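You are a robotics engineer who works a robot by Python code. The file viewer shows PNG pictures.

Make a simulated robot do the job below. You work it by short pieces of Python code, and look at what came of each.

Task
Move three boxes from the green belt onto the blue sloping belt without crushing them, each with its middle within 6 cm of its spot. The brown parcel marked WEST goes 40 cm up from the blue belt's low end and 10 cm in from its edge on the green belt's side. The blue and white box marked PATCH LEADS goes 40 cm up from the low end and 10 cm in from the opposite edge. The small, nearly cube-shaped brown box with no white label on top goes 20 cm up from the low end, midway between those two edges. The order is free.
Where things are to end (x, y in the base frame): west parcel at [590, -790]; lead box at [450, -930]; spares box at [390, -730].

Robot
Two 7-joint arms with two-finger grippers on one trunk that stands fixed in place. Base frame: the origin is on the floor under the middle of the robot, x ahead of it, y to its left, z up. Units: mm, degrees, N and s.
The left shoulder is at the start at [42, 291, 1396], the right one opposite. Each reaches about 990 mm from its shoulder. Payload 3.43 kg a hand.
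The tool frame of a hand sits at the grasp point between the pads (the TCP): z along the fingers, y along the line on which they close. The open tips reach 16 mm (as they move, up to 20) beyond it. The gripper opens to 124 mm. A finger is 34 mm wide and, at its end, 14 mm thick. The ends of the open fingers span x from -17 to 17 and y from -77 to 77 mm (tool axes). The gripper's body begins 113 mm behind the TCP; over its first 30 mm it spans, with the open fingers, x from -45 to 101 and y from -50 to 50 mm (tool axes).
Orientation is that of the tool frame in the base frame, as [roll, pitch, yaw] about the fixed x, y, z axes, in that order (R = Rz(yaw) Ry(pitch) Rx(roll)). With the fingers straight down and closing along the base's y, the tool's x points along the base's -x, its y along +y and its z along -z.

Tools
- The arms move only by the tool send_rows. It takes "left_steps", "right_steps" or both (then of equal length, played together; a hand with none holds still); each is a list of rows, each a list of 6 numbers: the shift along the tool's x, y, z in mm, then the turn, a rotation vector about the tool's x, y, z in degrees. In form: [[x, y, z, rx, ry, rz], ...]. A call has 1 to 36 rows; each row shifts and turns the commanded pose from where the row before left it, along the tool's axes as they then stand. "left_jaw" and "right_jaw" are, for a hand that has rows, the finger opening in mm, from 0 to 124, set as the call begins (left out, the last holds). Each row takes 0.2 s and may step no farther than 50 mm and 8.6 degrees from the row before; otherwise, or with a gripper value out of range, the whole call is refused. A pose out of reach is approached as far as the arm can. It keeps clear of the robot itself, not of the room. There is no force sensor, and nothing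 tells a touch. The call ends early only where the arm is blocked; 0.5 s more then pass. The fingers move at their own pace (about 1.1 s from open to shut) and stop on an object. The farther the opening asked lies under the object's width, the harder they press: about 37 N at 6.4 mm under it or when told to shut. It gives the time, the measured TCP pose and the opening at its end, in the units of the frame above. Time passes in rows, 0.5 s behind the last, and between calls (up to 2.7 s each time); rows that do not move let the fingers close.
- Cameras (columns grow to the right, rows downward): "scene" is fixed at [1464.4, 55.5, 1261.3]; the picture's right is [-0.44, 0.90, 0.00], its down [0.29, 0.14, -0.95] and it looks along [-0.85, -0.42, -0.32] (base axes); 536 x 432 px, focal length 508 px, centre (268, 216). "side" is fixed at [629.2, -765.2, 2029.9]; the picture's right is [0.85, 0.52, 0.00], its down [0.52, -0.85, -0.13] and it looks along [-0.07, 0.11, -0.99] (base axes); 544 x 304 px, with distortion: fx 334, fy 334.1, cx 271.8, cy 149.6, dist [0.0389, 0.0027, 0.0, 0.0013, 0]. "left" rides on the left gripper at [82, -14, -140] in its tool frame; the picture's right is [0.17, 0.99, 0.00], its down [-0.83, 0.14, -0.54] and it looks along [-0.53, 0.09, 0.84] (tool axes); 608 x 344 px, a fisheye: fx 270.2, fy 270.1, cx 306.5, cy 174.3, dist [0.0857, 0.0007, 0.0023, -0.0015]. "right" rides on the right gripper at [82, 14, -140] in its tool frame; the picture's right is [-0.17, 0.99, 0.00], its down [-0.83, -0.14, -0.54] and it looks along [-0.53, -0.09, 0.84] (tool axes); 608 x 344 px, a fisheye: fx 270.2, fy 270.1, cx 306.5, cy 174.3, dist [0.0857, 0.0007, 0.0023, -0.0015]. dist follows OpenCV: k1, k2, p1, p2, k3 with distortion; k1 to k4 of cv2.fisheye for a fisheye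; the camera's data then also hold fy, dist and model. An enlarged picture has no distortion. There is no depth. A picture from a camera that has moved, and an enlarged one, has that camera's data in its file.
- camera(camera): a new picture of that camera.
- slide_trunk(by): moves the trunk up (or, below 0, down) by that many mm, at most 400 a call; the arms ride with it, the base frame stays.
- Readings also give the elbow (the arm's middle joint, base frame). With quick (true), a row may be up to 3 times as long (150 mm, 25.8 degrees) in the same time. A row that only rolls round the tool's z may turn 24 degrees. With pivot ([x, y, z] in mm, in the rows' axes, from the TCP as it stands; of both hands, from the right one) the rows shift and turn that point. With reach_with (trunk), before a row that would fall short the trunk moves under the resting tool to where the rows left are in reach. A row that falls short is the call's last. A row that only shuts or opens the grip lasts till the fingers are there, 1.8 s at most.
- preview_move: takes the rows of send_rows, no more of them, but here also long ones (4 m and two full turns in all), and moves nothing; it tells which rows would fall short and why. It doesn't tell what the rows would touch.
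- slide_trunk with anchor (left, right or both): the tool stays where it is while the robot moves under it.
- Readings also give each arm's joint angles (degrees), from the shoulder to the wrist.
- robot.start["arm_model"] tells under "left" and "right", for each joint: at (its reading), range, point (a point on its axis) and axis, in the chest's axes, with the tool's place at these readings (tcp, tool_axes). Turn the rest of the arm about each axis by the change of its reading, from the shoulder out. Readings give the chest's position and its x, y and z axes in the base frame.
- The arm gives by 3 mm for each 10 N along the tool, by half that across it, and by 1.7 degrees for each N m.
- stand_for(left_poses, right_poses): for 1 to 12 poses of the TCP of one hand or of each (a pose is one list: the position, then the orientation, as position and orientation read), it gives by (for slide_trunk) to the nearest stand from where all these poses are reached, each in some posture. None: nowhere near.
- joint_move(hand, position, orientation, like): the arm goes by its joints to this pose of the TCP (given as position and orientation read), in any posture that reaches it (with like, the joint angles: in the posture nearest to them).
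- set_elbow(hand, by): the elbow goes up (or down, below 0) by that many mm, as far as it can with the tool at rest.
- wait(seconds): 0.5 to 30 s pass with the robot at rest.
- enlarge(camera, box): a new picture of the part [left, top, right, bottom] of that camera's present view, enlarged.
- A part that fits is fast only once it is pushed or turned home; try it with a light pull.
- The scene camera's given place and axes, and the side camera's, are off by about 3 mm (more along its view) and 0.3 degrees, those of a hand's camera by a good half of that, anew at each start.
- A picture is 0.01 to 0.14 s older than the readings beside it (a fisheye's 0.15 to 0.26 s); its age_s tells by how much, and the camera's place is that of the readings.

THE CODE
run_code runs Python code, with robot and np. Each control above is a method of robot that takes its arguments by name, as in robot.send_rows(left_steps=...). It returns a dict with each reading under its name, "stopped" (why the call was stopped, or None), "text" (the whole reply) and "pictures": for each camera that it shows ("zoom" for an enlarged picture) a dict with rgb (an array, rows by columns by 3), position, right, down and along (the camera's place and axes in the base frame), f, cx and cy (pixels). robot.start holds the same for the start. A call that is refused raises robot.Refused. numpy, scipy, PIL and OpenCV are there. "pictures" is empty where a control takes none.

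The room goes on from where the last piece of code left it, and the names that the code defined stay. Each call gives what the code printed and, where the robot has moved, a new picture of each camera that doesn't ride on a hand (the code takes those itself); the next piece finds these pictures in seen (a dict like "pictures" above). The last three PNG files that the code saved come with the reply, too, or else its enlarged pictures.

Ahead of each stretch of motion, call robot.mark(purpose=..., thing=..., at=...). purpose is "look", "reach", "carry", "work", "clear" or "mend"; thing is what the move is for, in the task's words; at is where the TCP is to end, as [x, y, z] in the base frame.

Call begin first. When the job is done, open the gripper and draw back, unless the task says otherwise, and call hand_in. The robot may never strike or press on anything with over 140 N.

Request:
begin()

```text
The code runs in /workdir/runs/start0.
time: 0.0
left_position: [512.8, -4.5, 1143.8]
left_orientation: [179.9, -0.1, -179.9]
left_width: 124.0
left_joint angles: [120.9, -0.2, -98.3, 82.2, -83.6, 15.2, 172.2]
left_elbow: [415.9, 256.0, 1486.3]
right_position: [421.6, -585.9, 1105.0]
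right_orientation: [-180.0, 0.0, 179.9]
right_width: 124.4
right_joint angles: [-20.4, 111.4, 25.2, 103.8, -72.5, 13.2, 117.1]
right_elbow: [156.8, -643.8, 1502.1]
trunk travel left (down, up): [-542.0, 49.0]
chest position: [22.5, -0.5, 1402.3]
chest axes: [[0.9578, 0.0002, -0.2876], [-0.0002, 1.0, 0.0], [0.2876, 0.0001, 0.9578]]
at 0 s; pictures: scene, side
```

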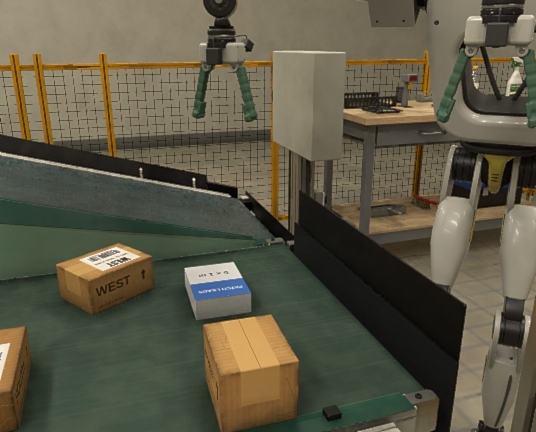

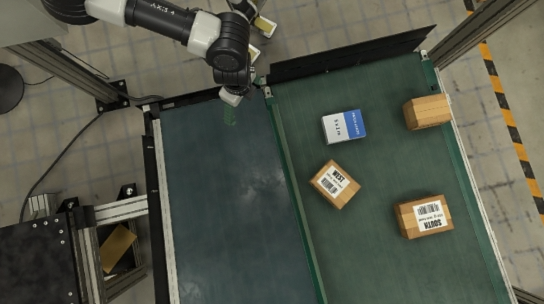

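```python
print(robot.start.keys())
for k,v in robot.start['pictures'].items():
    print(k,{a:b for a,b in v.items() if a!='rgb'})
print(robot.start['arm_model'])
from PIL import Image
z1=robot.enlarge(camera='side',box=[290,80,470,260])
print(z1['text'])
print({a:b for a,b in z1['pictures']['zoom'].items() if a!='rgb'}, z1['pictures']['zoom']['rgb'].shape)
z2=robot.enlarge(camera='scene',box=[40,210,320,432])
z3=robot.enlarge(camera='side',box=[120,60,350,304])
```

```text
dict_keys(['stopped', 'text', 'time', 'left_position', 'left_orientation', 'left_width', 'left_joint angles', 'left_elbow', 'right_position', 'right_orientation', 'right_width', 'right_joint angles', 'right_elbow', 'trunk travel left (down, up)', 'chest position', 'chest axes', 'pictures', 'arm_model'])
scene {'position': array([1464.4,   55.5, 1261.3]), 'right': array([-0.4427,  0.8967,  0.    ]), 'down': array([ 0.2869,  0.1416, -0.9474]), 'along': array([-0.8495, -0.4194, -0.32  ]), 'f': 508.0, 'cx': 268.0, 'cy': 216.0, 'age_s': 0.023}
right {'position': array([ 339.9, -571.8, 1244.8]), 'right': array([ 1.650e-01,  9.863e-01, -6.000e-04]), 'down': array([ 0.831 , -0.1387,  0.5387]), 'along': array([ 0.5312, -0.0893, -0.8425]), 'f': 270.2, 'cx': 306.5, 'cy': 174.3, 'fy': 270.1, 'dist': array([ 0.0857,  0.0007,  0.0023, -0.0015]), 'model': 'fisheye', 'age_s': 0.19}
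left {'position': array([ 432.1,  -18. , 1282.5]), 'right': array([-1.672e-01,  9.859e-01,  4.000e-04]), 'down': array([0.8305, 0.1407, 0.539 ]), 'along': array([ 0.5313,  0.0905, -0.8423]), 'f': 270.2, 'cx': 306.5, 'cy': 174.3, 'fy': 270.1, 'dist': array([ 0.0857,  0.0007,  0.0023, -0.0015]), 'model': 'fisheye', 'age_s': 0.175}
side {'position': array([ 629.2, -765.2, 2029.9]), 'right': array([0.8538, 0.5206, 0.    ]), 'down': array([ 0.5164, -0.8471, -0.1257]), 'along': array([-0.0654,  0.1073, -0.9921]), 'f': 334.0, 'cx': 271.8, 'cy': 149.6, 'fy': 334.1, 'dist': array([0.0389, 0.0027, 0.    , 0.0013, 0.    ]), 'model': 'radial', 'age_s': 0.044}
{'left': {'at': [120.94, -0.2, -98.33, 82.21, -83.65, 15.23, 172.23], 'range': [[-66.0, 170.0], [-23.0, 147.0], [-147.0, 147.0], [2.0, 144.0], [-84.0, 84.0], [-115.0, 115.0], [-172.0, 172.0]], 'point': [[20.0, 216.1, 0.0], [20.0, 291.0, 0.0], [119.0, 290.6, 59.3], [352.4, 257.9, 193.8], [430.8, -7.6, 195.5], [473.1, -4.7, 127.3], [488.9, -4.7, 74.6]], 'axis': [[0.0, -1.0, 0.0], [-0.5141, 0.0, 0.8577], [-0.8577, 0.0034, -0.5141], [0.5091, 0.1449, -0.8484], [-0.8401, -0.1306, -0.5264], [-0.1297, 0.9908, -0.0389], [-0.2875, 0.0, 0.9578]], 'slides': [False, False, False, False, False, False, False], 'tcp': [543.5, -4.7, -107.3], 'tool_axes': [[-0.9578, -0.0001, -0.2875], [-0.0001, 1.0, -0.0001], [0.2875, 0.0, -0.9578]]}, 'right': {'at': [-20.41, 111.4, 25.2, 103.83, -72.48, 13.15, 117.13], 'range': [[-66.0, 170.0], [-23.0, 147.0], [-147.0, 147.0], [2.0, 144.0], [-84.0, 84.0], [-115.0, 115.0], [-172.0, 172.0]], 'point': [[20.0, -216.0, 0.0], [20.0, -291.0, 0.0], [34.7, -398.4, 39.5], [100.7, -644.2, 133.4], [367.1, -569.4, 136.9], [397.6, -585.7, 64.4], [413.4, -585.6, 11.8]], 'axis': [[0.0, -1.0, 0.0], [-0.9372, 0.0, 0.3488], [0.1273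, -0.931, 0.342], [-0.1051, 0.3302, 0.938], [0.3594, -0.8669, 0.3454], [0.8526, 0.4555, 0.256], [0.2876, 0.0001, -0.9578]], 'slides': [False, False, False, False, False, False, False], 'tcp': [468.0, -585.6, -170.2], 'tool_axes': [[-0.9578, 0.0005, -0.2876], [0.0005, 1.0, 0.0002], [0.2876, 0.0001, -0.9578]]}}
1.71 times; it has an f, cx and cy of its own
{'position': array([ 629.2, -765.2, 2029.9]), 'right': array([0.8538, 0.5206, 0.    ]), 'down': array([ 0.5164, -0.8471, -0.1257]), 'along': array([-0.0654,  0.1073, -0.9921]), 'f': 572.2, 'cx': 89.3, 'cy': 118.9, 'age_s': 0.044} (307, 544, 3)
at 0 s; pictures: 002_zoom.png, 003_zoom.png, 004_zoom.png
```

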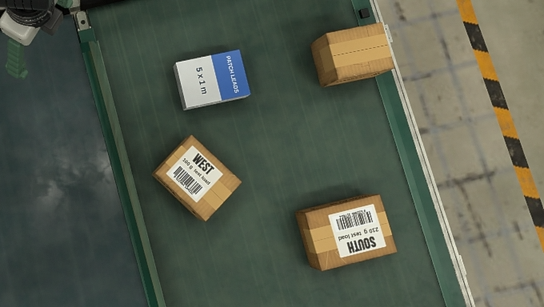

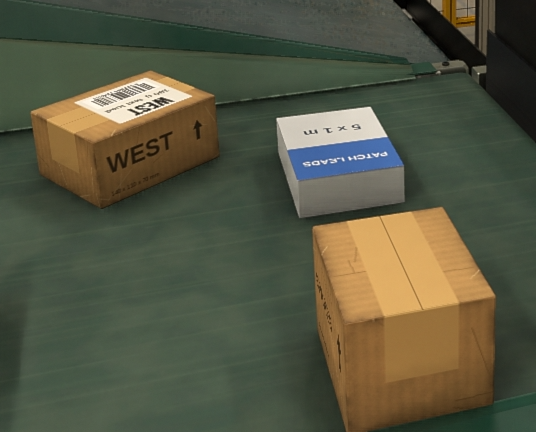

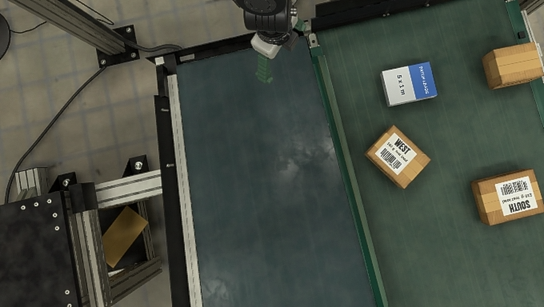

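```python
import cv2, pickle
P={}
def zoom(name,cam,box,save=True,scale=2):
    z=robot.enlarge(camera=cam,box=box)['pictures']['zoom']
    P[name]=z
    if save: 
        im=Image.fromarray(z['rgb']); im=im.resize((im.width*scale,im.height*scale),Image.BICUBIC); im.save(name+'.png')
    return z
def show(name,p,scale=2):
    P[name]=p
    im=Image.fromarray(p['rgb']); im=im.resize((im.width*scale,im.height*scale),Image.BICUBIC); im.save(name+'.png')
show('r0',robot.start['pictures']['right'])
show('l0',robot.start['pictures']['left'])
show('sc0',robot.start['pictures']['scene'])
P['side0']=robot.start['pictures']['side']
```

```text
at 0 s; pictures: r0.png, l0.png, sc0.png
```

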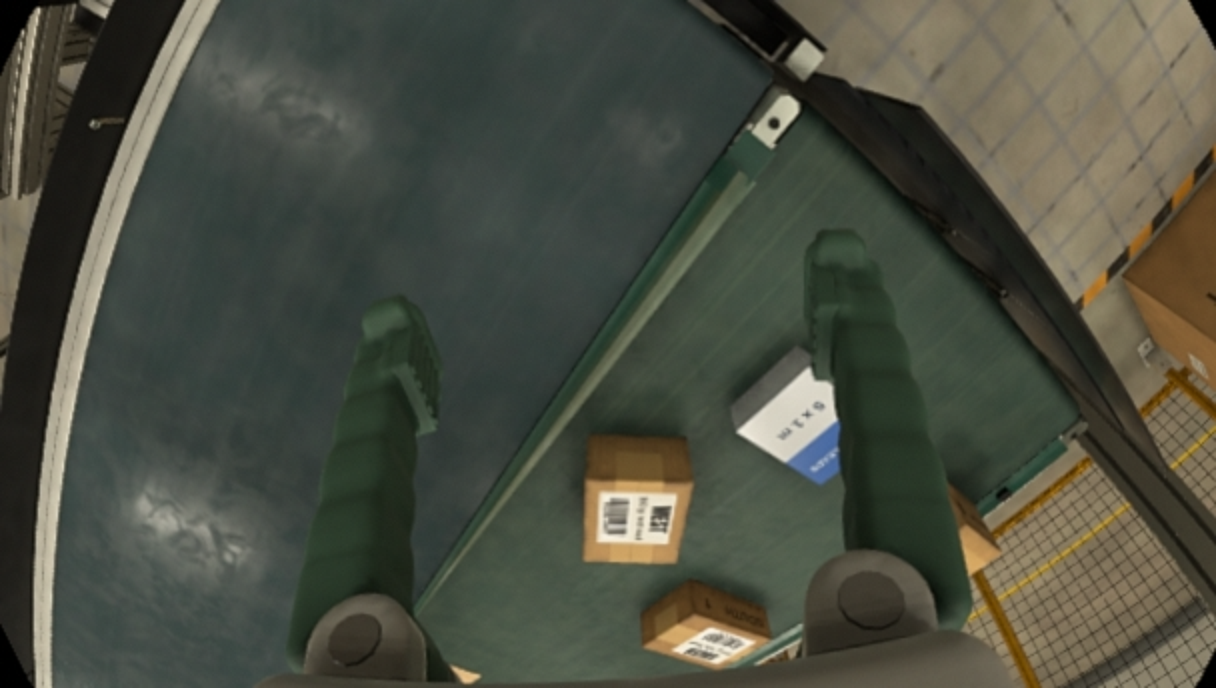

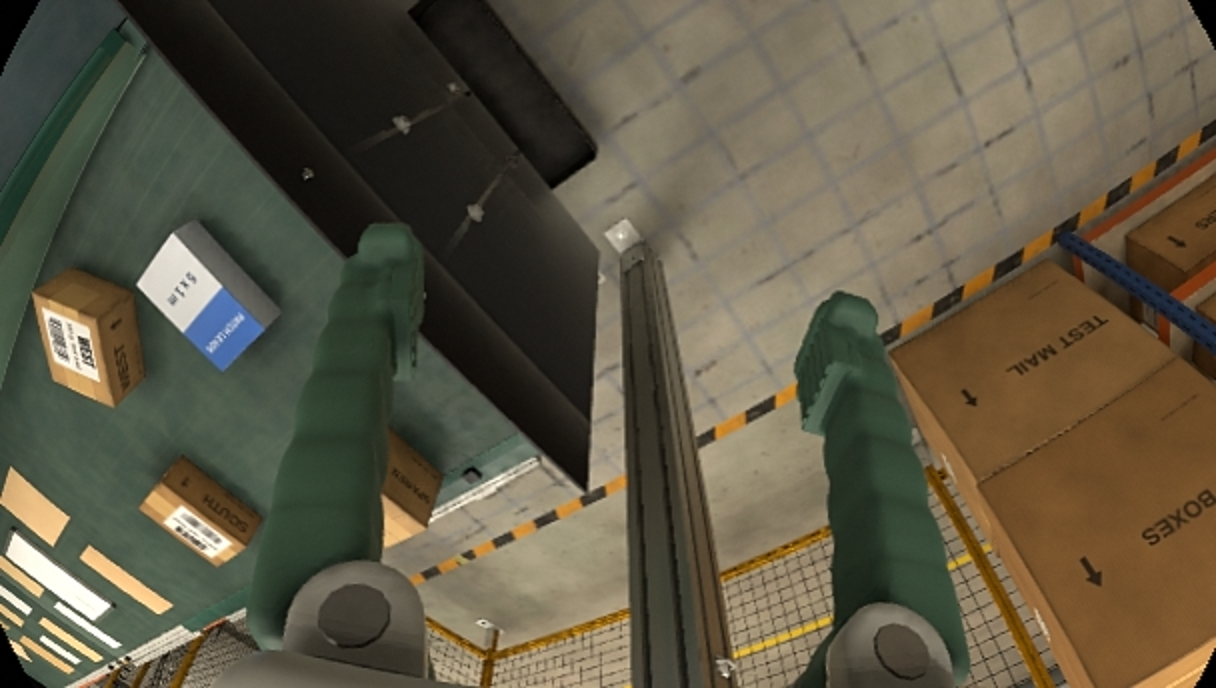

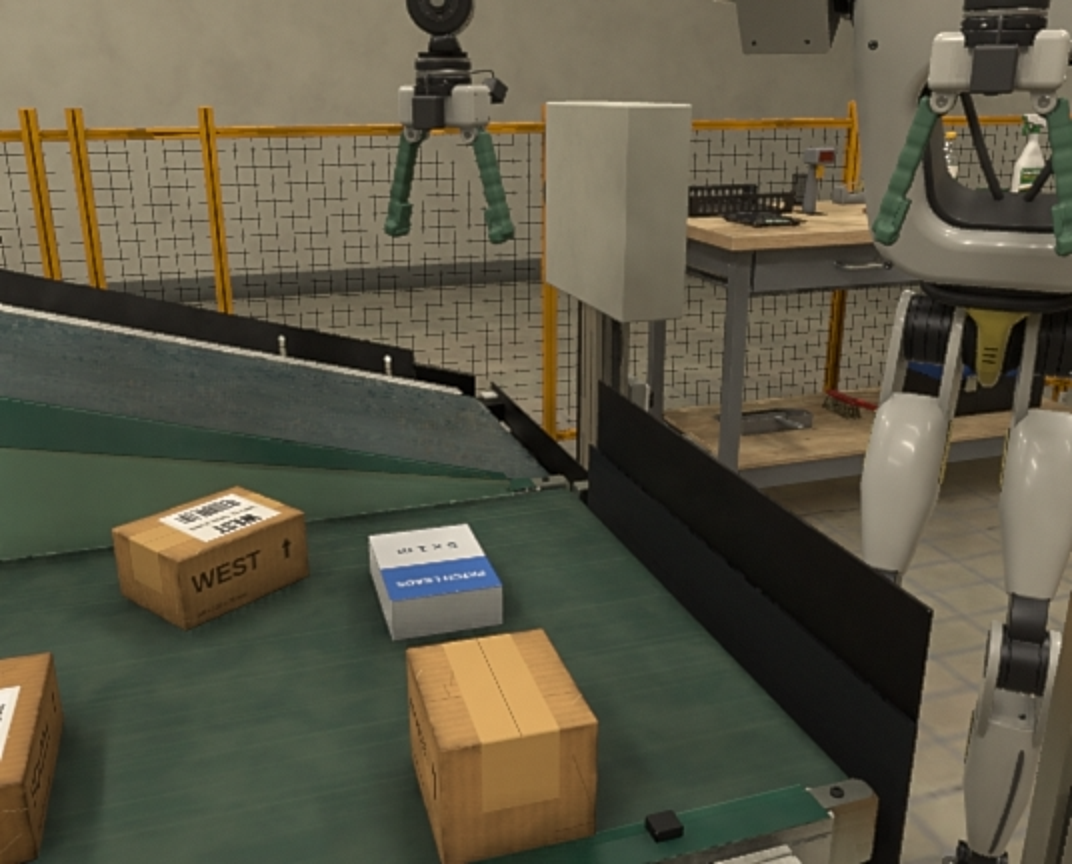

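```python
zoom('s_west','side',[300,154,372,214]);
zoom('s_lead','side',[310,100,380,152]);
zoom('s_spares','side',[395,85,465,137]);
for k in ['s_west','s_lead','s_spares']: print({a:b for a,b in P[k].items() if a in('f','cx','cy')},P[k]['rgb'].shape)
```

```text
{'f': 1714.5, 'cx': -56.3, 'cy': -22.7} (307, 544, 3)
{'f': 1976.4, 'cx': -159.3, 'cy': 292.9} (307, 544, 3)
{'f': 1985.6, 'cx': -656.8, 'cy': 380.9} (307, 544, 3)
at 0 s; pictures: s_west.png, s_lead.png, s_spares.png
```

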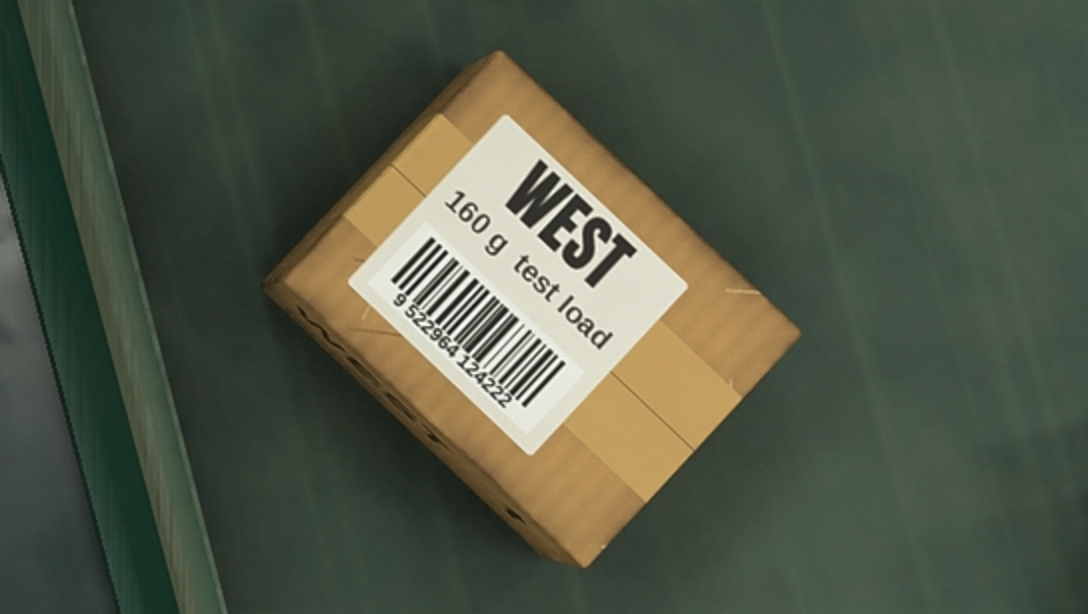

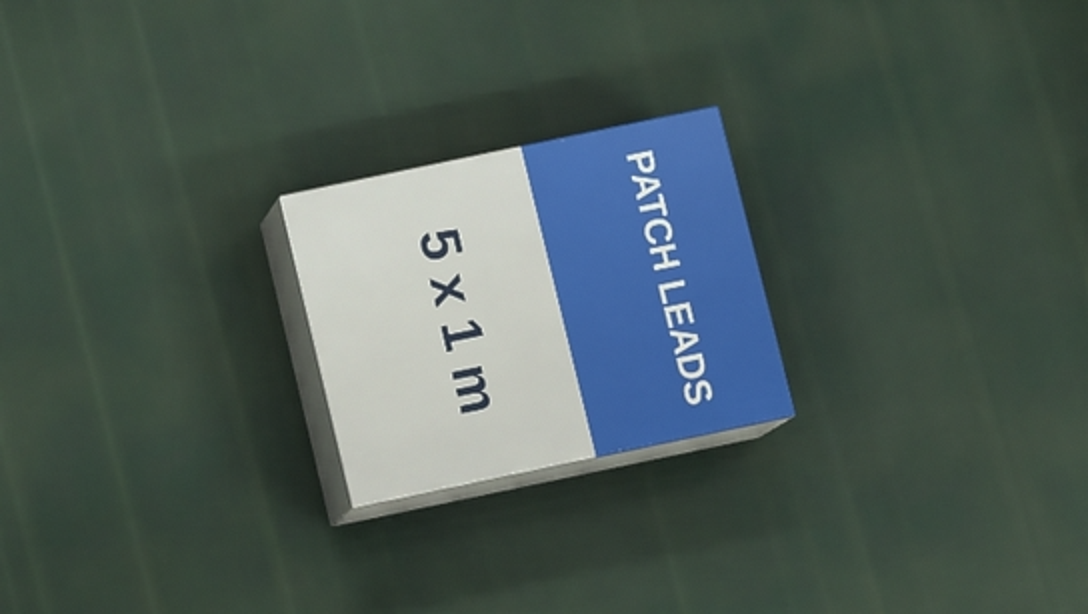

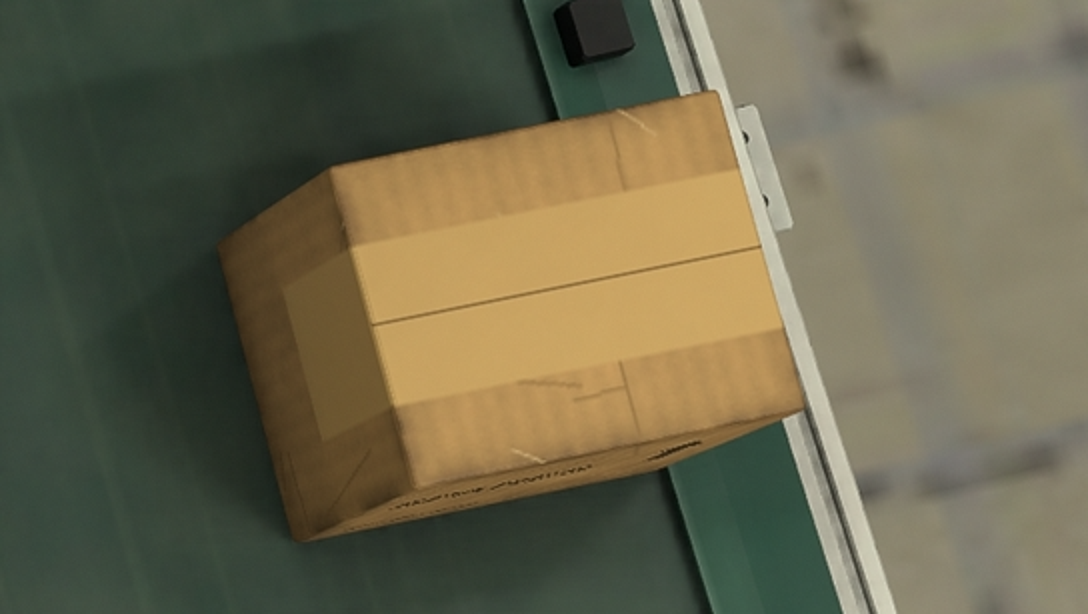

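```python
zoom('c_west','scene',[48,232,162,322]);
zoom('c_lead','scene',[170,245,270,325]);
zoom('c_spares','scene',[180,305,330,432]);
for k in ['c_west','c_lead','c_spares']: print({a:b for a,b in P[k].items() if a in('f','cx','cy')},P[k]['rgb'].shape)
```

```text
{'f': 2388.6, 'cx': 1034.4, 'cy': -70.8} (432, 536, 3)
{'f': 2723.1, 'cx': 525.3, 'cy': -153.8} (432, 536, 3)
{'f': 1728.1, 'cx': 312.2, 'cy': -302.7} (432, 536, 3)
at 0 s; pictures: c_west.png, c_lead.png, c_spares.png
```

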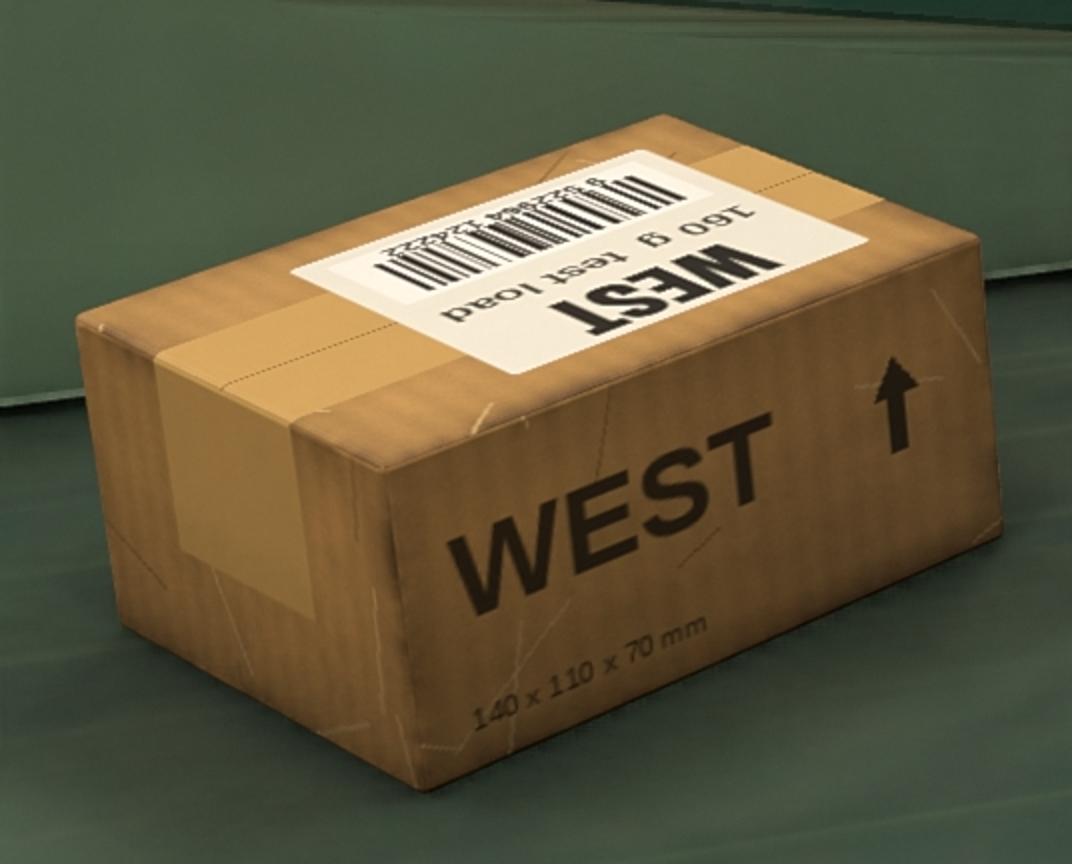

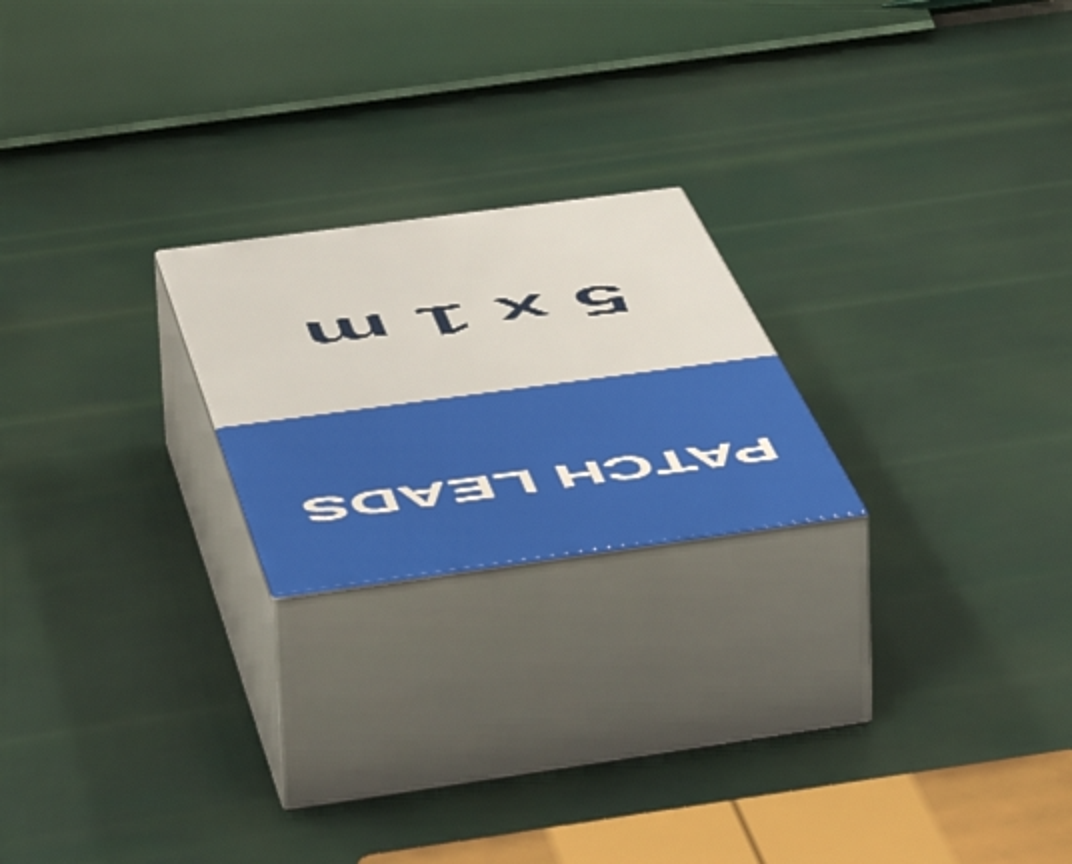

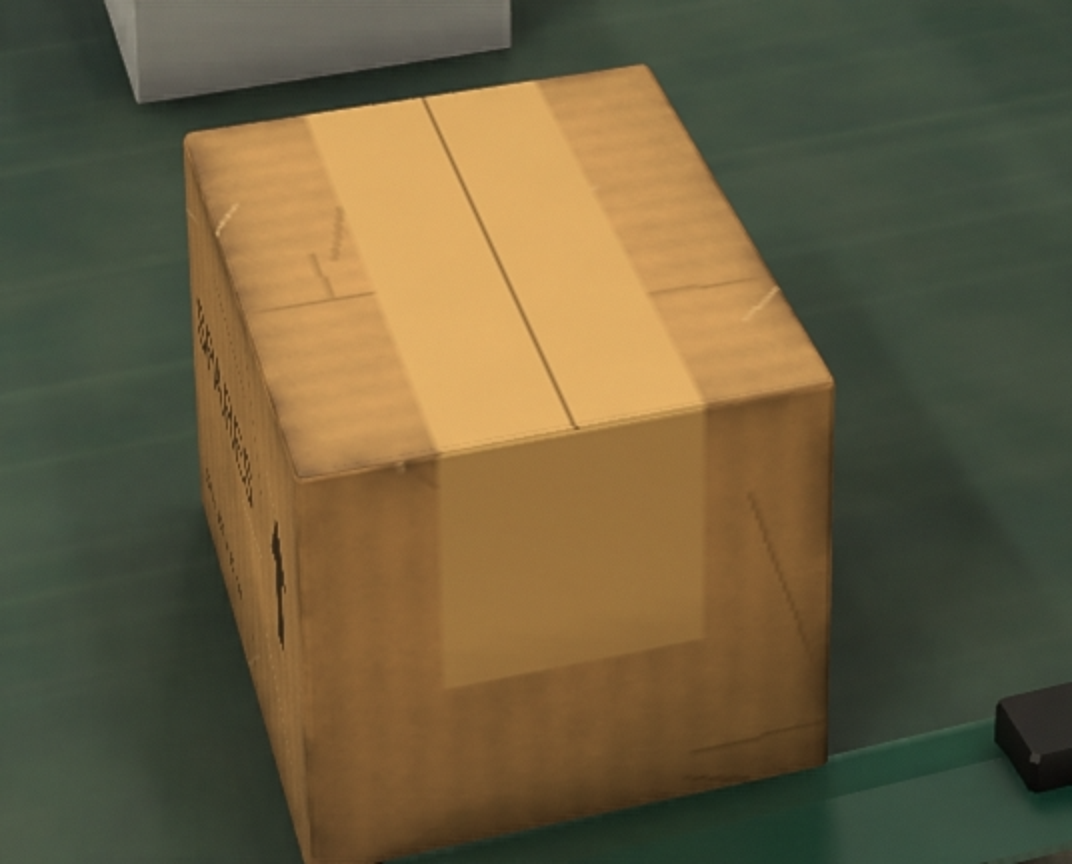

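```python
np.set_printoptions(precision=1,suppress=True,linewidth=160)
def ray(p,uv,scale=2):
    if isinstance(p,str): p=P[p]
    u=(uv[0]+0.5)/scale-0.5; v=(uv[1]+0.5)/scale-0.5
    u=uv[0]/scale; v=uv[1]/scale
    fx=p['f']; fy=p.get('fy',fx)
    K=np.array([[fx,0,p['cx']],[0,fy,p['cy']],[0,0,1]])
    m=p.get('model')
    if m=='fisheye':
        x,y=cv2.fisheye.undistortPoints(np.array([[[u,v]]],float),K,np.array(p['dist'],float))[0,0]
    elif m=='radial':
        x,y=cv2.undistortPoints(np.array([[[u,v]]],float),K,np.array(p['dist'],float))[0,0]
    else:
        x=(u-p['cx'])/fx; y=(v-p['cy'])/fy
    d=x*p['right']+y*p['down']+p['along']
    return np.array(p['position'],float),d/np.linalg.norm(d)
def tri(*obs):
    A=np.zeros((3,3));b=np.zeros(3);rs=[ray(*o) for o in obs]
    for o,d in rs:
        M=np.eye(3)-np.outer(d,d);A+=M;b+=M@o
    X=np.linalg.solve(A,b)
    return X,[round(float(np.linalg.norm(np.cross(X-o,d))),1) for o,d in rs]
def onz(p,uv,z,scale=2):
    o,d=ray(p,uv,scale); return o+d*(z-o[2])/d[2]
def proj(p,X,scale=2):
    if isinstance(p,str): p=P[p]
    X=np.array(X,float)-p['position']; c=np.array([X@p['right'],X@p['down'],X@p['along']])
    fx=p['f']; fy=p.get('fy',fx)
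    K=np.array([[fx,0,p['cx']],[0,fy,p['cy']],[0,0,1]])
    m=p.get('model')
    if m=='fisheye':
        r=np.hypot(c[0],c[1]); th=np.arctan2(r,c[2]); k=p['dist']
        td=th*(1+k[0]*th**2+k[1]*th**4+k[2]*th**6+k[3]*th**8)
        uv=np.array([fx*td*c[0]/r+p['cx'],fy*td*c[1]/r+p['cy']])
    elif m=='radial':
        uv=cv2.projectPoints(c[None],np.zeros(3),np.zeros(3),K,np.array(p['dist'],float))[0][0,0]
    else: uv=np.array([fx*c[0]/c[2]+p['cx'],fy*c[1]/c[2]+p['cy']])
    return uv*scale
B={}
B['west']=[tri(('s_west',a),('c_west',b)) for a,b in [((500,48),(979,236)),((802,333),(385,470)),((586,569),(76,317)),((279,281),(664,112))]]
B['lead']=[tri(('s_lead',a),('c_lead',b)) for a,b in [((280,196),(682,186)),((718,106),(868,514)),((795,416),(275,598)),((353,509),(155,251))]]
B['spares']=[tri(('s_spares',a),('c_spares',b)) for a,b in [((331,167),(647,64)),((718,90),(835,382)),((805,409),(297,480)),((415,489),(184,133))]]
for k,v in B.items():
    print(k)
    for x in v: print('  ',x)
    c=np.array([x[0] for x in v]); print('  c',c.mean(0))
    for i in range(4):
        e=c[(i+1)%4]-c[i]; print('   edge',round(np.linalg.norm(e),1),round(np.degrees(np.arctan2(e[1],e[0])),1))
print('bottom lead',tri(('s_lead',(331,526)),('c_lead',(166,445))), tri(('s_lead',(760,437)),('c_lead',(285,809))))
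print('bottom spares',tri(('s_spares',(299,543)),('c_spares',(203,505))))
```

```text
west
   (array([ 745.1, -556. ,  868.6]), [3.3, 3.3])
   (array([ 880.4, -586.8,  867.6]), [3.0, 3.0])
   (array([ 857. , -692.7,  868.5]), [3.1, 3.1])
   (array([ 720.7, -663. ,  868.8]), [3.6, 3.6])
  c [ 800.8 -624.6  868.4]
   edge 138.8 -12.8
   edge 108.5 -102.5
   edge 139.5 167.7
   edge 109.8 77.1
lead
   (array([ 642.4, -433.5,  838.7]), [4.4, 4.4])
   (array([ 744. , -338.6,  837.7]), [4.0, 4.0])
   (array([ 811.8, -411.4,  837.5]), [3.6, 3.6])
   (array([ 710.5, -506.6,  838.6]), [4.0, 4.0])
  c [ 727.2 -422.5  838.1]
   edge 139.0 43.1
   edge 99.5 -47.0
   edge 139.0 -136.8
   edge 99.9 133.0
spares
   (array([ 875.1, -233.8,  886.9]), [3.5, 3.5])
   (array([ 962.4, -152.8,  885.8]), [3.4, 3.4])
   (array([1029.5, -226.1,  885.3]), [2.4, 2.4])
   (array([ 942.2, -307.1,  886.9]), [2.9, 2.9])
  c [ 952.3 -230.   886.2]
   edge 119.0 42.8
   edge 99.3 -47.5
   edge 119.1 -137.1
   edge 99.4 132.5
bottom lead (array([ 710.3, -506.5,  798.6]), [3.7, 3.7]) (array([ 811.7, -411.6,  798.5]), [3.6, 3.6])
bottom spares (array([ 943.8, -305.7,  797.2]), [2.9, 2.9])
at 0 s; pictures: none, as the robot has not moved
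```

```python
zoom('c_blue','scene',[0,100,310,300]);
zoom('s_blue','side',[130,60,350,304]);
zoom('c_blue2','scene',[190,165,310,262]);
```

```text
at 0 s; pictures: c_blue.png, s_blue.png, c_blue2.png
```

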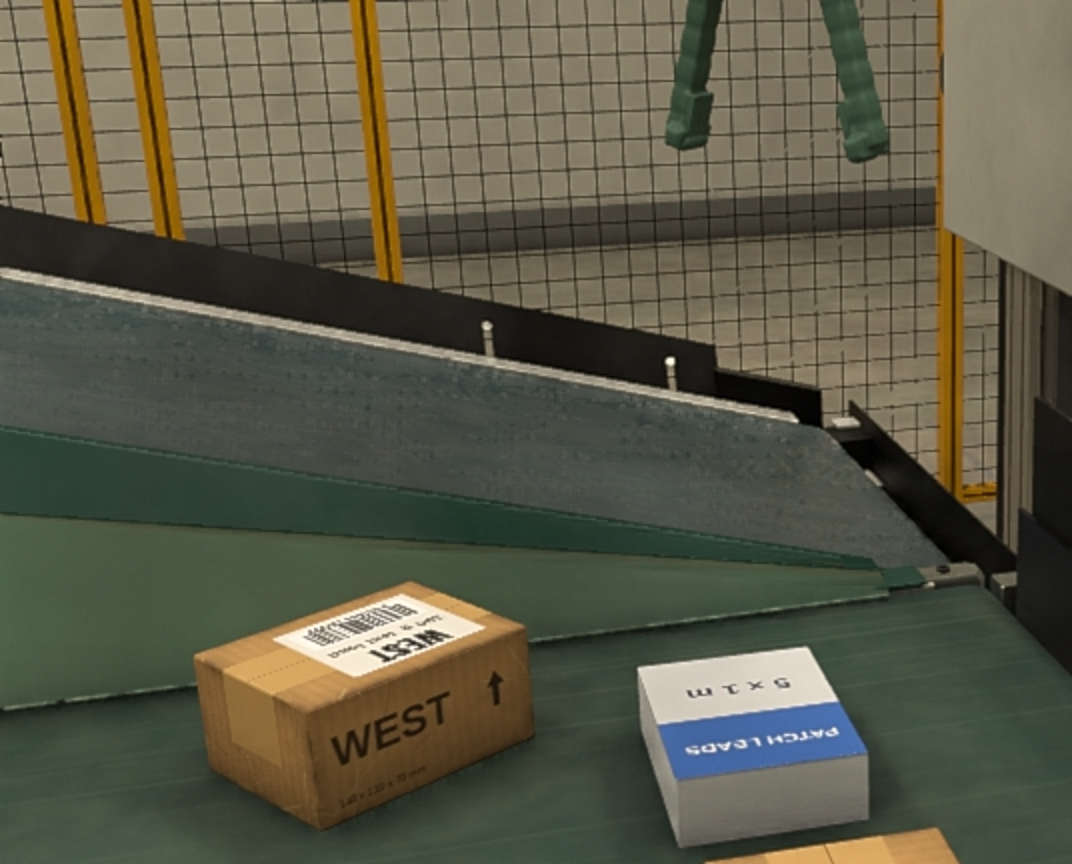

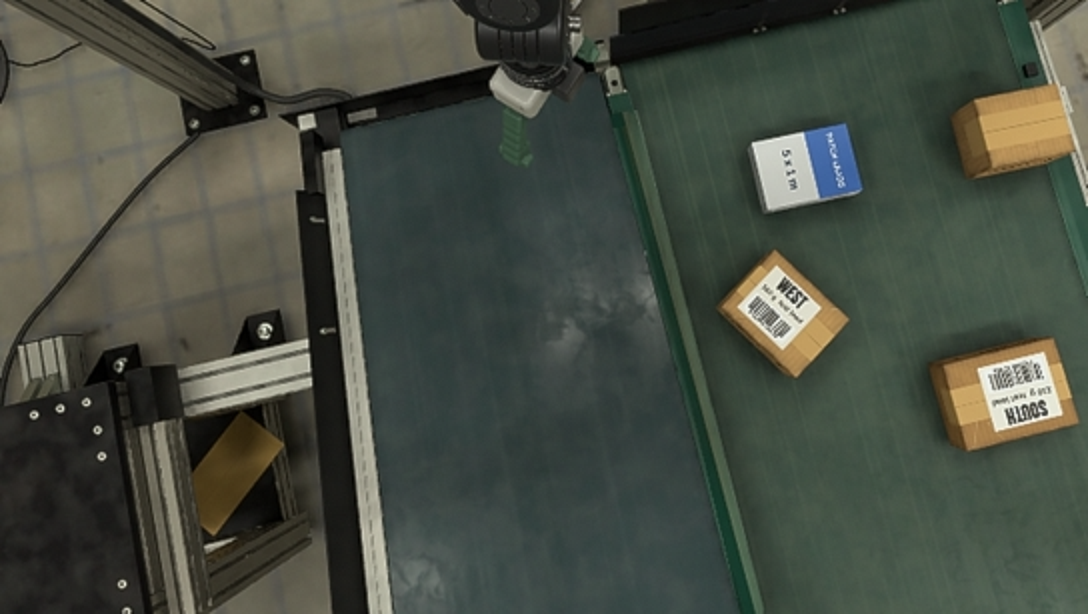

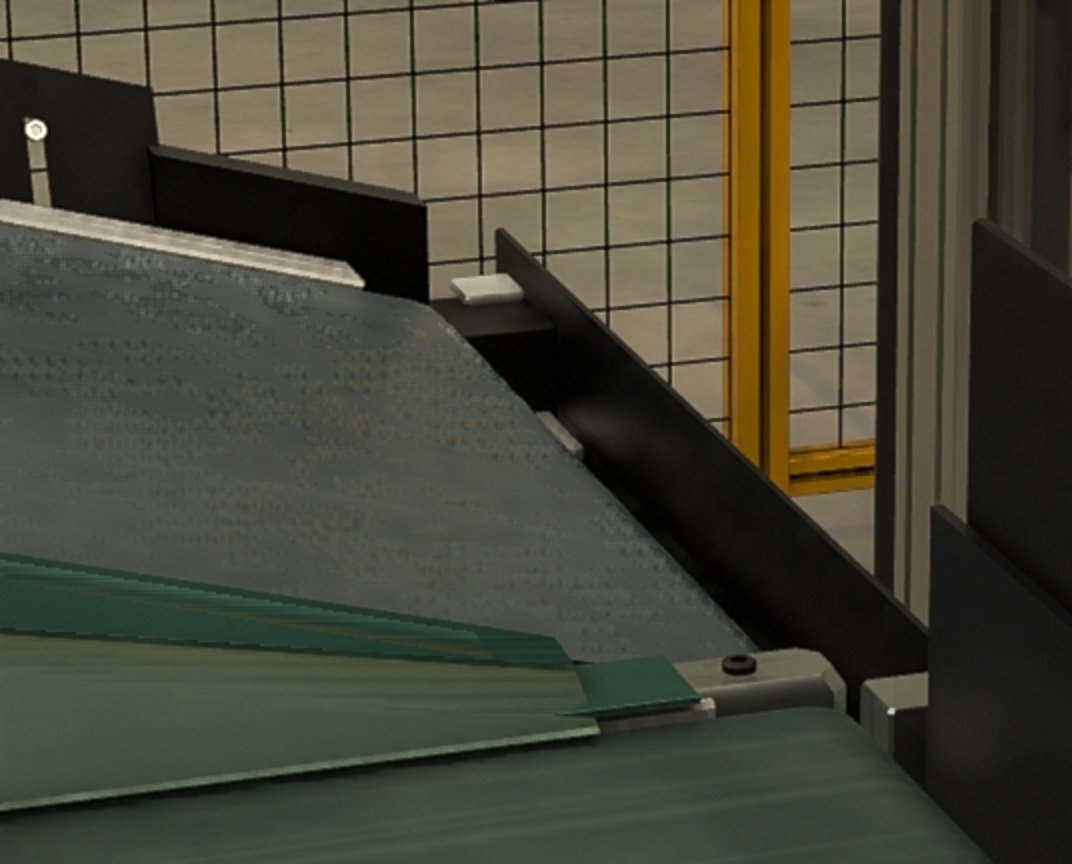

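```python
def plane(p,a,b):
    o,d1=ray(p,a);_,d2=ray(p,b);n=np.cross(d1,d2);return o,n/np.linalg.norm(n)
def online(p,uv,pl):
    o,d=ray(p,uv);return o+d*((pl[0]-o)@pl[1])/(d@pl[1])
pl=plane('c_blue',(0,279),(797,423))
far=[online('s_blue',uv,pl) for uv in [(342,150),(367,380),(393,612)]]
print('far',far)
e=far[2]-far[0];print(np.degrees(np.arctan2(e[1],e[0])),np.degrees(np.arctan2(e[2],np.hypot(e[0],e[1]))))
print([online('r0',uv,pl) for uv in [(218,0),(150,160),(88,340)]])
pl=plane('c_blue',(0,427),(872,560))
near=[online('s_blue',uv,pl) for uv in [(612,113),(742,612)]]
print('near',near)
e=near[1]-near[0];print(np.degrees(np.arctan2(e[1],e[0])),np.degrees(np.arctan2(e[2],np.hypot(e[0],e[1]))))
print([online('r0',uv,pl) for uv in [(730,150),(600,330),(420,598)]])
print('bolt',tri(('c_blue2',(739,661)),('s_blue',(615,83)),('r0',(774,123))))
print('screw1',tri(('c_blue',(670,361)),('s_blue',(312,219))))
print('screw2',tri(('c_blue',(487,326)),('s_blue',(322,330)),('r0',(94,124))))
pl=plane('c_blue',(0,206),(714,346))
print('black wall top',[online('s_blue',uv,pl) for uv in [(297,192),(330,612)]])
# green belt black guard
print(tri(('sc0',(600,380)),('s_blue',(619,10))))
print(tri(('sc0',(932,608)),('side0',(436*2,25*2)),('l0',(586,490))))
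```

```text
far [array([ 134. , -752.2,  803.2]), array([ 372.1, -993.3,  897.3]), array([  566.2, -1188.3,   974. ])]
-45.26399377700447 15.55011769649539
[array([ 236.7, -856.1,  843.7]), array([ 333.3, -943.2,  881.6]), array([  452.1, -1070.6,   928.8])]
near [array([ 447.6, -499.9,  817.7]), array([ 912.6, -966.9, 1001.9])]
-45.11761783479026 15.609865821106222
[array([ 441.6, -495. ,  815.3]), array([ 561.2, -619.9,  862.6]), array([ 791.8, -849.4,  953.9])]
bolt (array([ 423.9, -453.1,  808.4]), [7.3, 4.0, 3.4])
screw1 (array([ 170. , -852.3,  854.6]), [5.6, 5.6])
screw2 (array([ 286.3, -964.5,  902.2]), [6.4, 4.4, 3.7])
black wall top [array([ 140. , -835. ,  868.2]), array([  507.1, -1209.6,  1014.5])]
(array([ 395.6, -393.5,  933.2]), [5.5, 5.5])
(array([811.8,  20.2, 932.6]), [5.9, 6.8, 1.3])
at 0 s; pictures: none, as the robot has not moved
```

```python
from scipy.spatial.transform import Rotation as Rot, Slerp
def Rm(rpy): return Rot.from_euler('xyz',rpy,degrees=True).as_matrix()
def rpy(R): return Rot.from_matrix(R).as_euler('xyz',degrees=True)
def down(yaw): return Rm([180,0,yaw])
S=np.array([1,-1,0])/np.sqrt(2); T=np.array([1,1,0])/np.sqrt(2)
slope=15.6
Rs=Rot.from_rotvec(-T*np.radians(slope)).as_matrix()
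N=Rs@np.array([0,0,1.]); print('N',N*100)
def zblue(x,y): return 803+np.tan(np.radians(slope))*((x-y)/np.sqrt(2)-626.6)
def pose(p,R): return [float(v) for v in list(p)+list(rpy(R))]
G={'west':pose([801,-625,835],down(167.4)),'lead':pose([727,-422,822],down(223)),'spares':pose([952,-230,855],down(223))}
for k,v in G.items():
    print(k,robot.stand_for(right_poses=[v])['text'])
sp={'west':(590,-790),'lead':(450,-930),'spares':(390,-730)}
for k,(x,y) in sp.items():
    for yaw in (135,225):
        print(k,yaw,robot.stand_for(right_poses=[pose([x,y,zblue(x,y)+35],Rs@down(yaw))])['text'])
print('post floor',onz('s_blue',(220,95),0), 'left post',onz('l0',(635,258),0))
for uv in [(546,103),(627,105),(691,105),(546,283),(624,321),(685,317)]:
    o,d=ray('sc0',uv); print(uv,[o+d*(x-o[0])/d[0] for x in (100,0,-100)])
```

```text
N [-19.   19.   96.3]
west by: None
lead by: -400.0
spares by: None
west 135 by: -300.0
west 225 by: -300.0
lead 135 by: -200.0
lead 225 by: -200.0
spares 135 by: 0.0
spares 225 by: 0.0
post floor [-523.8 -785.3    0. ] left post [959.9 129.2   0. ]
(546, 103) [array([ 100. , -602.3, 1242.3]), array([   0. , -650.5, 1240.9]), array([-100. , -698.7, 1239.5])]
(627, 105) [array([ 100. , -479.2, 1240.3]), array([   0. , -518.4, 1238.8]), array([-100. , -557.6, 1237.3])]
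(691, 105) [array([ 100. , -388.1, 1240.9]), array([   0. , -420.6, 1239.4]), array([-100. , -453.1, 1237.9])]
(546, 283) [array([ 100. , -601.4,  985.6]), array([   0. , -649.5,  965.4]), array([-100. , -697.7,  945.1])]
(624, 321) [array([ 100. , -474.7,  939.9]), array([   0. , -513.6,  916.4]), array([-100. , -552.4,  892.8])]
(685, 317) [array([ 100. , -382.4,  954.7]), array([   0. , -414.5,  932.3]), array([-100. , -446.6,  909.8])]
at 0 s; pictures: scene, side
```

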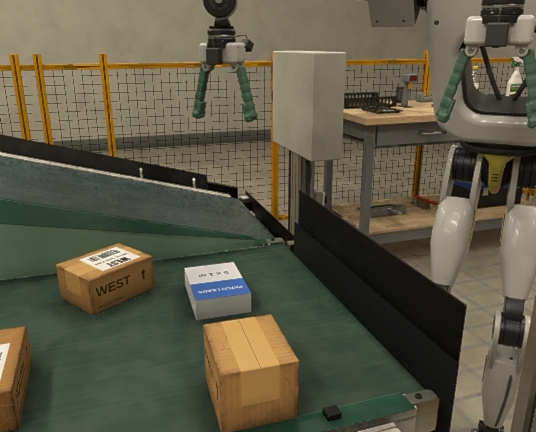

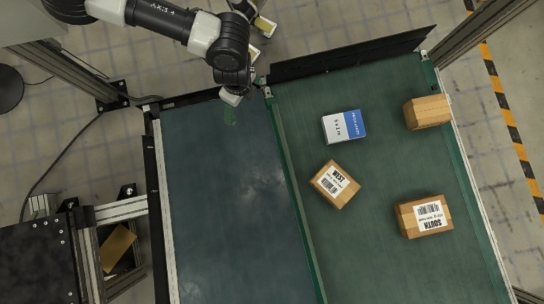

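```python
def tilt(yaw,a):
    # lean so that the finger tips point toward -tool x (outward)
    return down(yaw)@Rot.from_rotvec([0,-np.radians(a),0]).as_matrix()
print(tilt(180,20)[:,2]*100)
GP={'west':([801,-625,838],167.4),'lead':([727,-422,822],223),'spares':([952,-230,855],223)}
for k,(p,yaw) in GP.items():
    print(k,[(a,robot.stand_for(right_poses=[pose(p,tilt(yaw,a))])['by']) for a in (0,10,15,20,25,30,35,40,45,50,60)])
p,yaw=GP['spares']
print('left',[(a,robot.stand_for(left_poses=[pose(p,tilt(yaw,a))])['by']) for a in (0,10,15,20,25,30,35,40,45,50,60)])
```

```text
[ 34.2   0.  -94. ]
west [(0, None), (10, -500.0), (15, -400.0), (20, -400.0), (25, -400.0), (30, -400.0), (35, -500.0), (40, -400.0), (45, -400.0), (50, -300.0), (60, -300.0)]
lead [(0, -400.0), (10, -400.0), (15, -300.0), (20, -300.0), (25, -300.0), (30, -300.0), (35, -200.0), (40, -200.0), (45, -200.0), (50, -200.0), (60, -300.0)]
spares [(0, None), (10, None), (15, None), (20, None), (25, None), (30, None), (35, -500.0), (40, -500.0), (45, -500.0), (50, -500.0), (60, -500.0)]
left [(0, None), (10, None), (15, None), (20, None), (25, None), (30, None), (35, None), (40, None), (45, None), (50, None), (60, None)]
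at 0 s; pictures: scene, side
```

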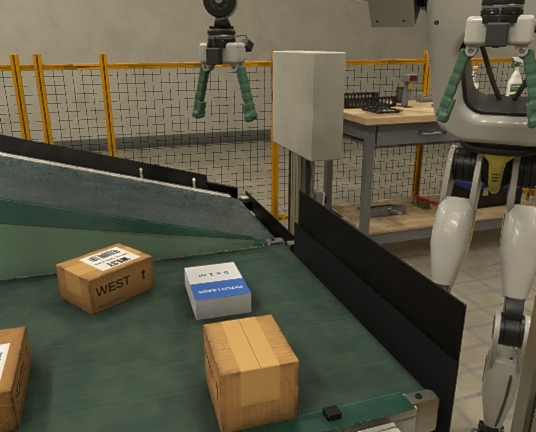

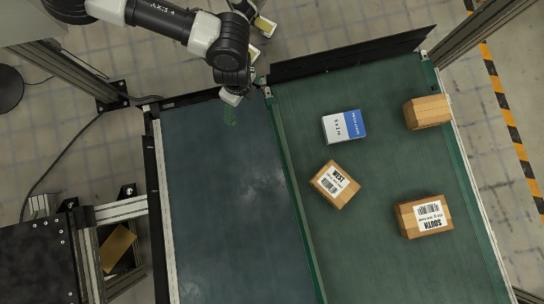

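```python
import time
t0=time.time()
r=robot.preview_move(right_steps=[[-305,163,283,0,0,-43]])
print({k:v for k,v in r.items() if k!='pictures'})
print(time.time()-t0)
t0=time.time()
r=robot.stand_for(right_poses=[pose([952,-230,855],tilt(223,35))]);print({k:v for k,v in r.items() if k!='pictures'})
print(time.time()-t0)
```

```text
{'stopped': None, 'text': 'right hand would fall short: row 1 (row 1: joint 1, 2 at its end (1 is at the shoulder); short by 163.0 mm and 15.0 degrees; the last pose is in reach with the trunk moved by -150.0 mm; with reach_with the robot looks for a place from which the rows are in reach)', 'right hand would fall short': 'row 1 (row 1: joint 1, 2 at its end (1 is at the shoulder); short by 163.0 mm and 15.0 degrees; the last pose is in reach with the trunk moved by -150.0 mm; with reach_with the robot looks for a place from which the rows are in reach)'}
0.37311649322509766
{'stopped': None, 'text': 'by: -500.0', 'by': -500.0}
0.17702412605285645
at 0 s; pictures: scene, side
```

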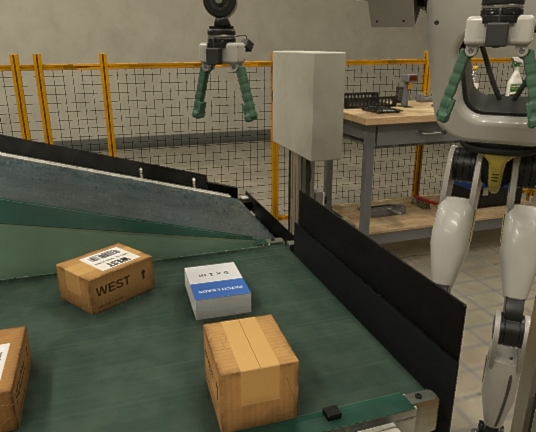

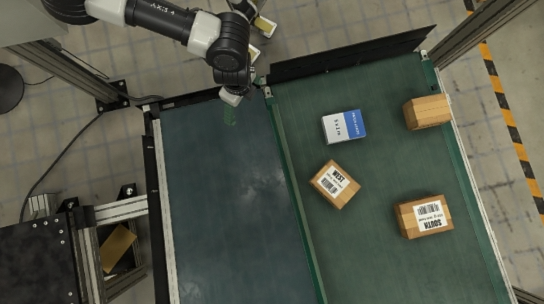

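```python
def by_of(p,R):
    return robot.stand_for(right_poses=[pose(p,R)])['by']
t0=time.time()
res={}
for a in (45,):
  R=tilt(180,a)
  for z in (1000,800,600,400):
    row=[]
    for x in range(500,1200,50):
        row.append((x,by_of([x,-400,z],R)))
    print(a,z,row)
print(time.time()-t0)
```

```text
45 1000 [(500, 0.0), (550, 0.0), (600, 0.0), (650, 0.0), (700, 0.0), (750, 0.0), (800, -100.0), (850, -200.0), (900, -300.0), (950, -400.0), (1000, None), (1050, None), (1100, None), (1150, None)]
45 800 [(500, 0.0), (550, 0.0), (600, 0.0), (650, -100.0), (700, -100.0), (750, -100.0), (800, -200.0), (850, -300.0), (900, -400.0), (950, -500.0), (1000, -500.0), (1050, None), (1100, None), (1150, None)]
45 600 [(500, -100.0), (550, -200.0), (600, -200.0), (650, -200.0), (700, -300.0), (750, -300.0), (800, -400.0), (850, -400.0), (900, -500.0), (950, -500.0), (1000, -500.0), (1050, None), (1100, None), (1150, None)]
45 400 [(500, -300.0), (550, -300.0), (600, -400.0), (650, -400.0), (700, -400.0), (750, -500.0), (800, -500.0), (850, -500.0), (900, -500.0), (950, -500.0), (1000, None), (1050, None), (1100, None), (1150, None)]
9.77217411994934
at 0 s; pictures: scene, side
```

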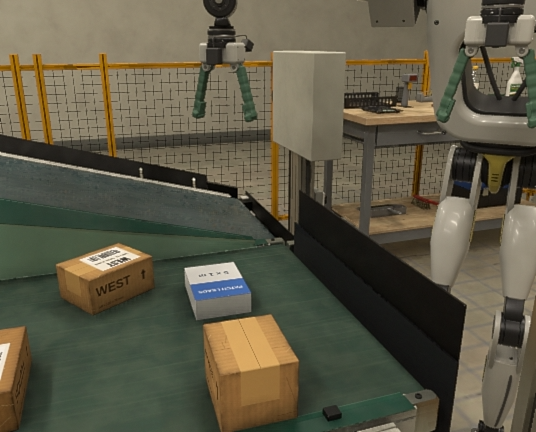

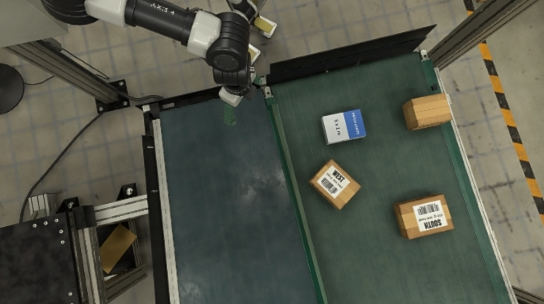

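```python
from scipy.optimize import least_squares
cache={}
def reach(x,zw,k,R,y=-400):
    key=(round(x,1),zw,y)
    if key not in cache: cache[key]=by_of(np.array([x,y,zw])+245*R[:,2],R)
    b=cache[key]
    return b is not None and b>=-k
R=tilt(180,45)
bd={}
t0=time.time()
for k in (0,200,300,400,500):
    bd[k]=[]
    for dz in (0,-200,-400,-550):
        zw=1400-k+dz
        lo,hi=300,1068
        if not reach(lo,zw,k,R): continue
        for i in range(7):
            m=(lo+hi)/2
            if reach(m,zw,k,R): lo=m
            else: hi=m
        bd[k].append(((lo+hi)/2,zw))
    pts=np.array(bd[k])
    f=least_squares(lambda q:np.sqrt((pts[:,0]-q[0])**2+109**2+(pts[:,1]-q[1])**2)-q[2],[50,1400-k,700])
    print(k,bd[k],f.x,f.fun)
print(time.time()-t0)
```

```text
0 [(597.0, 1200), (477.0, 1000)] [  -0.1 1422.2  646.4] [-0.  0.]
200 [(687.0, 1200), (651.0, 1000), (537.0, 800), (333.0, 650)] [  80.9 1200.2  615.3] [ 0.5 -1.3  1.2 -0.4]
300 [(705.0, 1100), (675.0, 900), (555.0, 700), (351.0, 550)] [ 114.3 1092.3  601.3] [-0.6  1.4 -1.3  0.4]
400 [(735.0, 1000), (705.0, 800), (597.0, 600), (399.0, 450)] [148.3 979.7 596.5] [ 0.6 -1.5  1.3 -0.4]
500 [(873.0, 900), (849.0, 700), (759.0, 500), (627.0, 350)] [173.3 883.  708.4] [-0.   0.1 -0.1  0. ]
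24.58767032623291
at 0 s; pictures: scene, side
```

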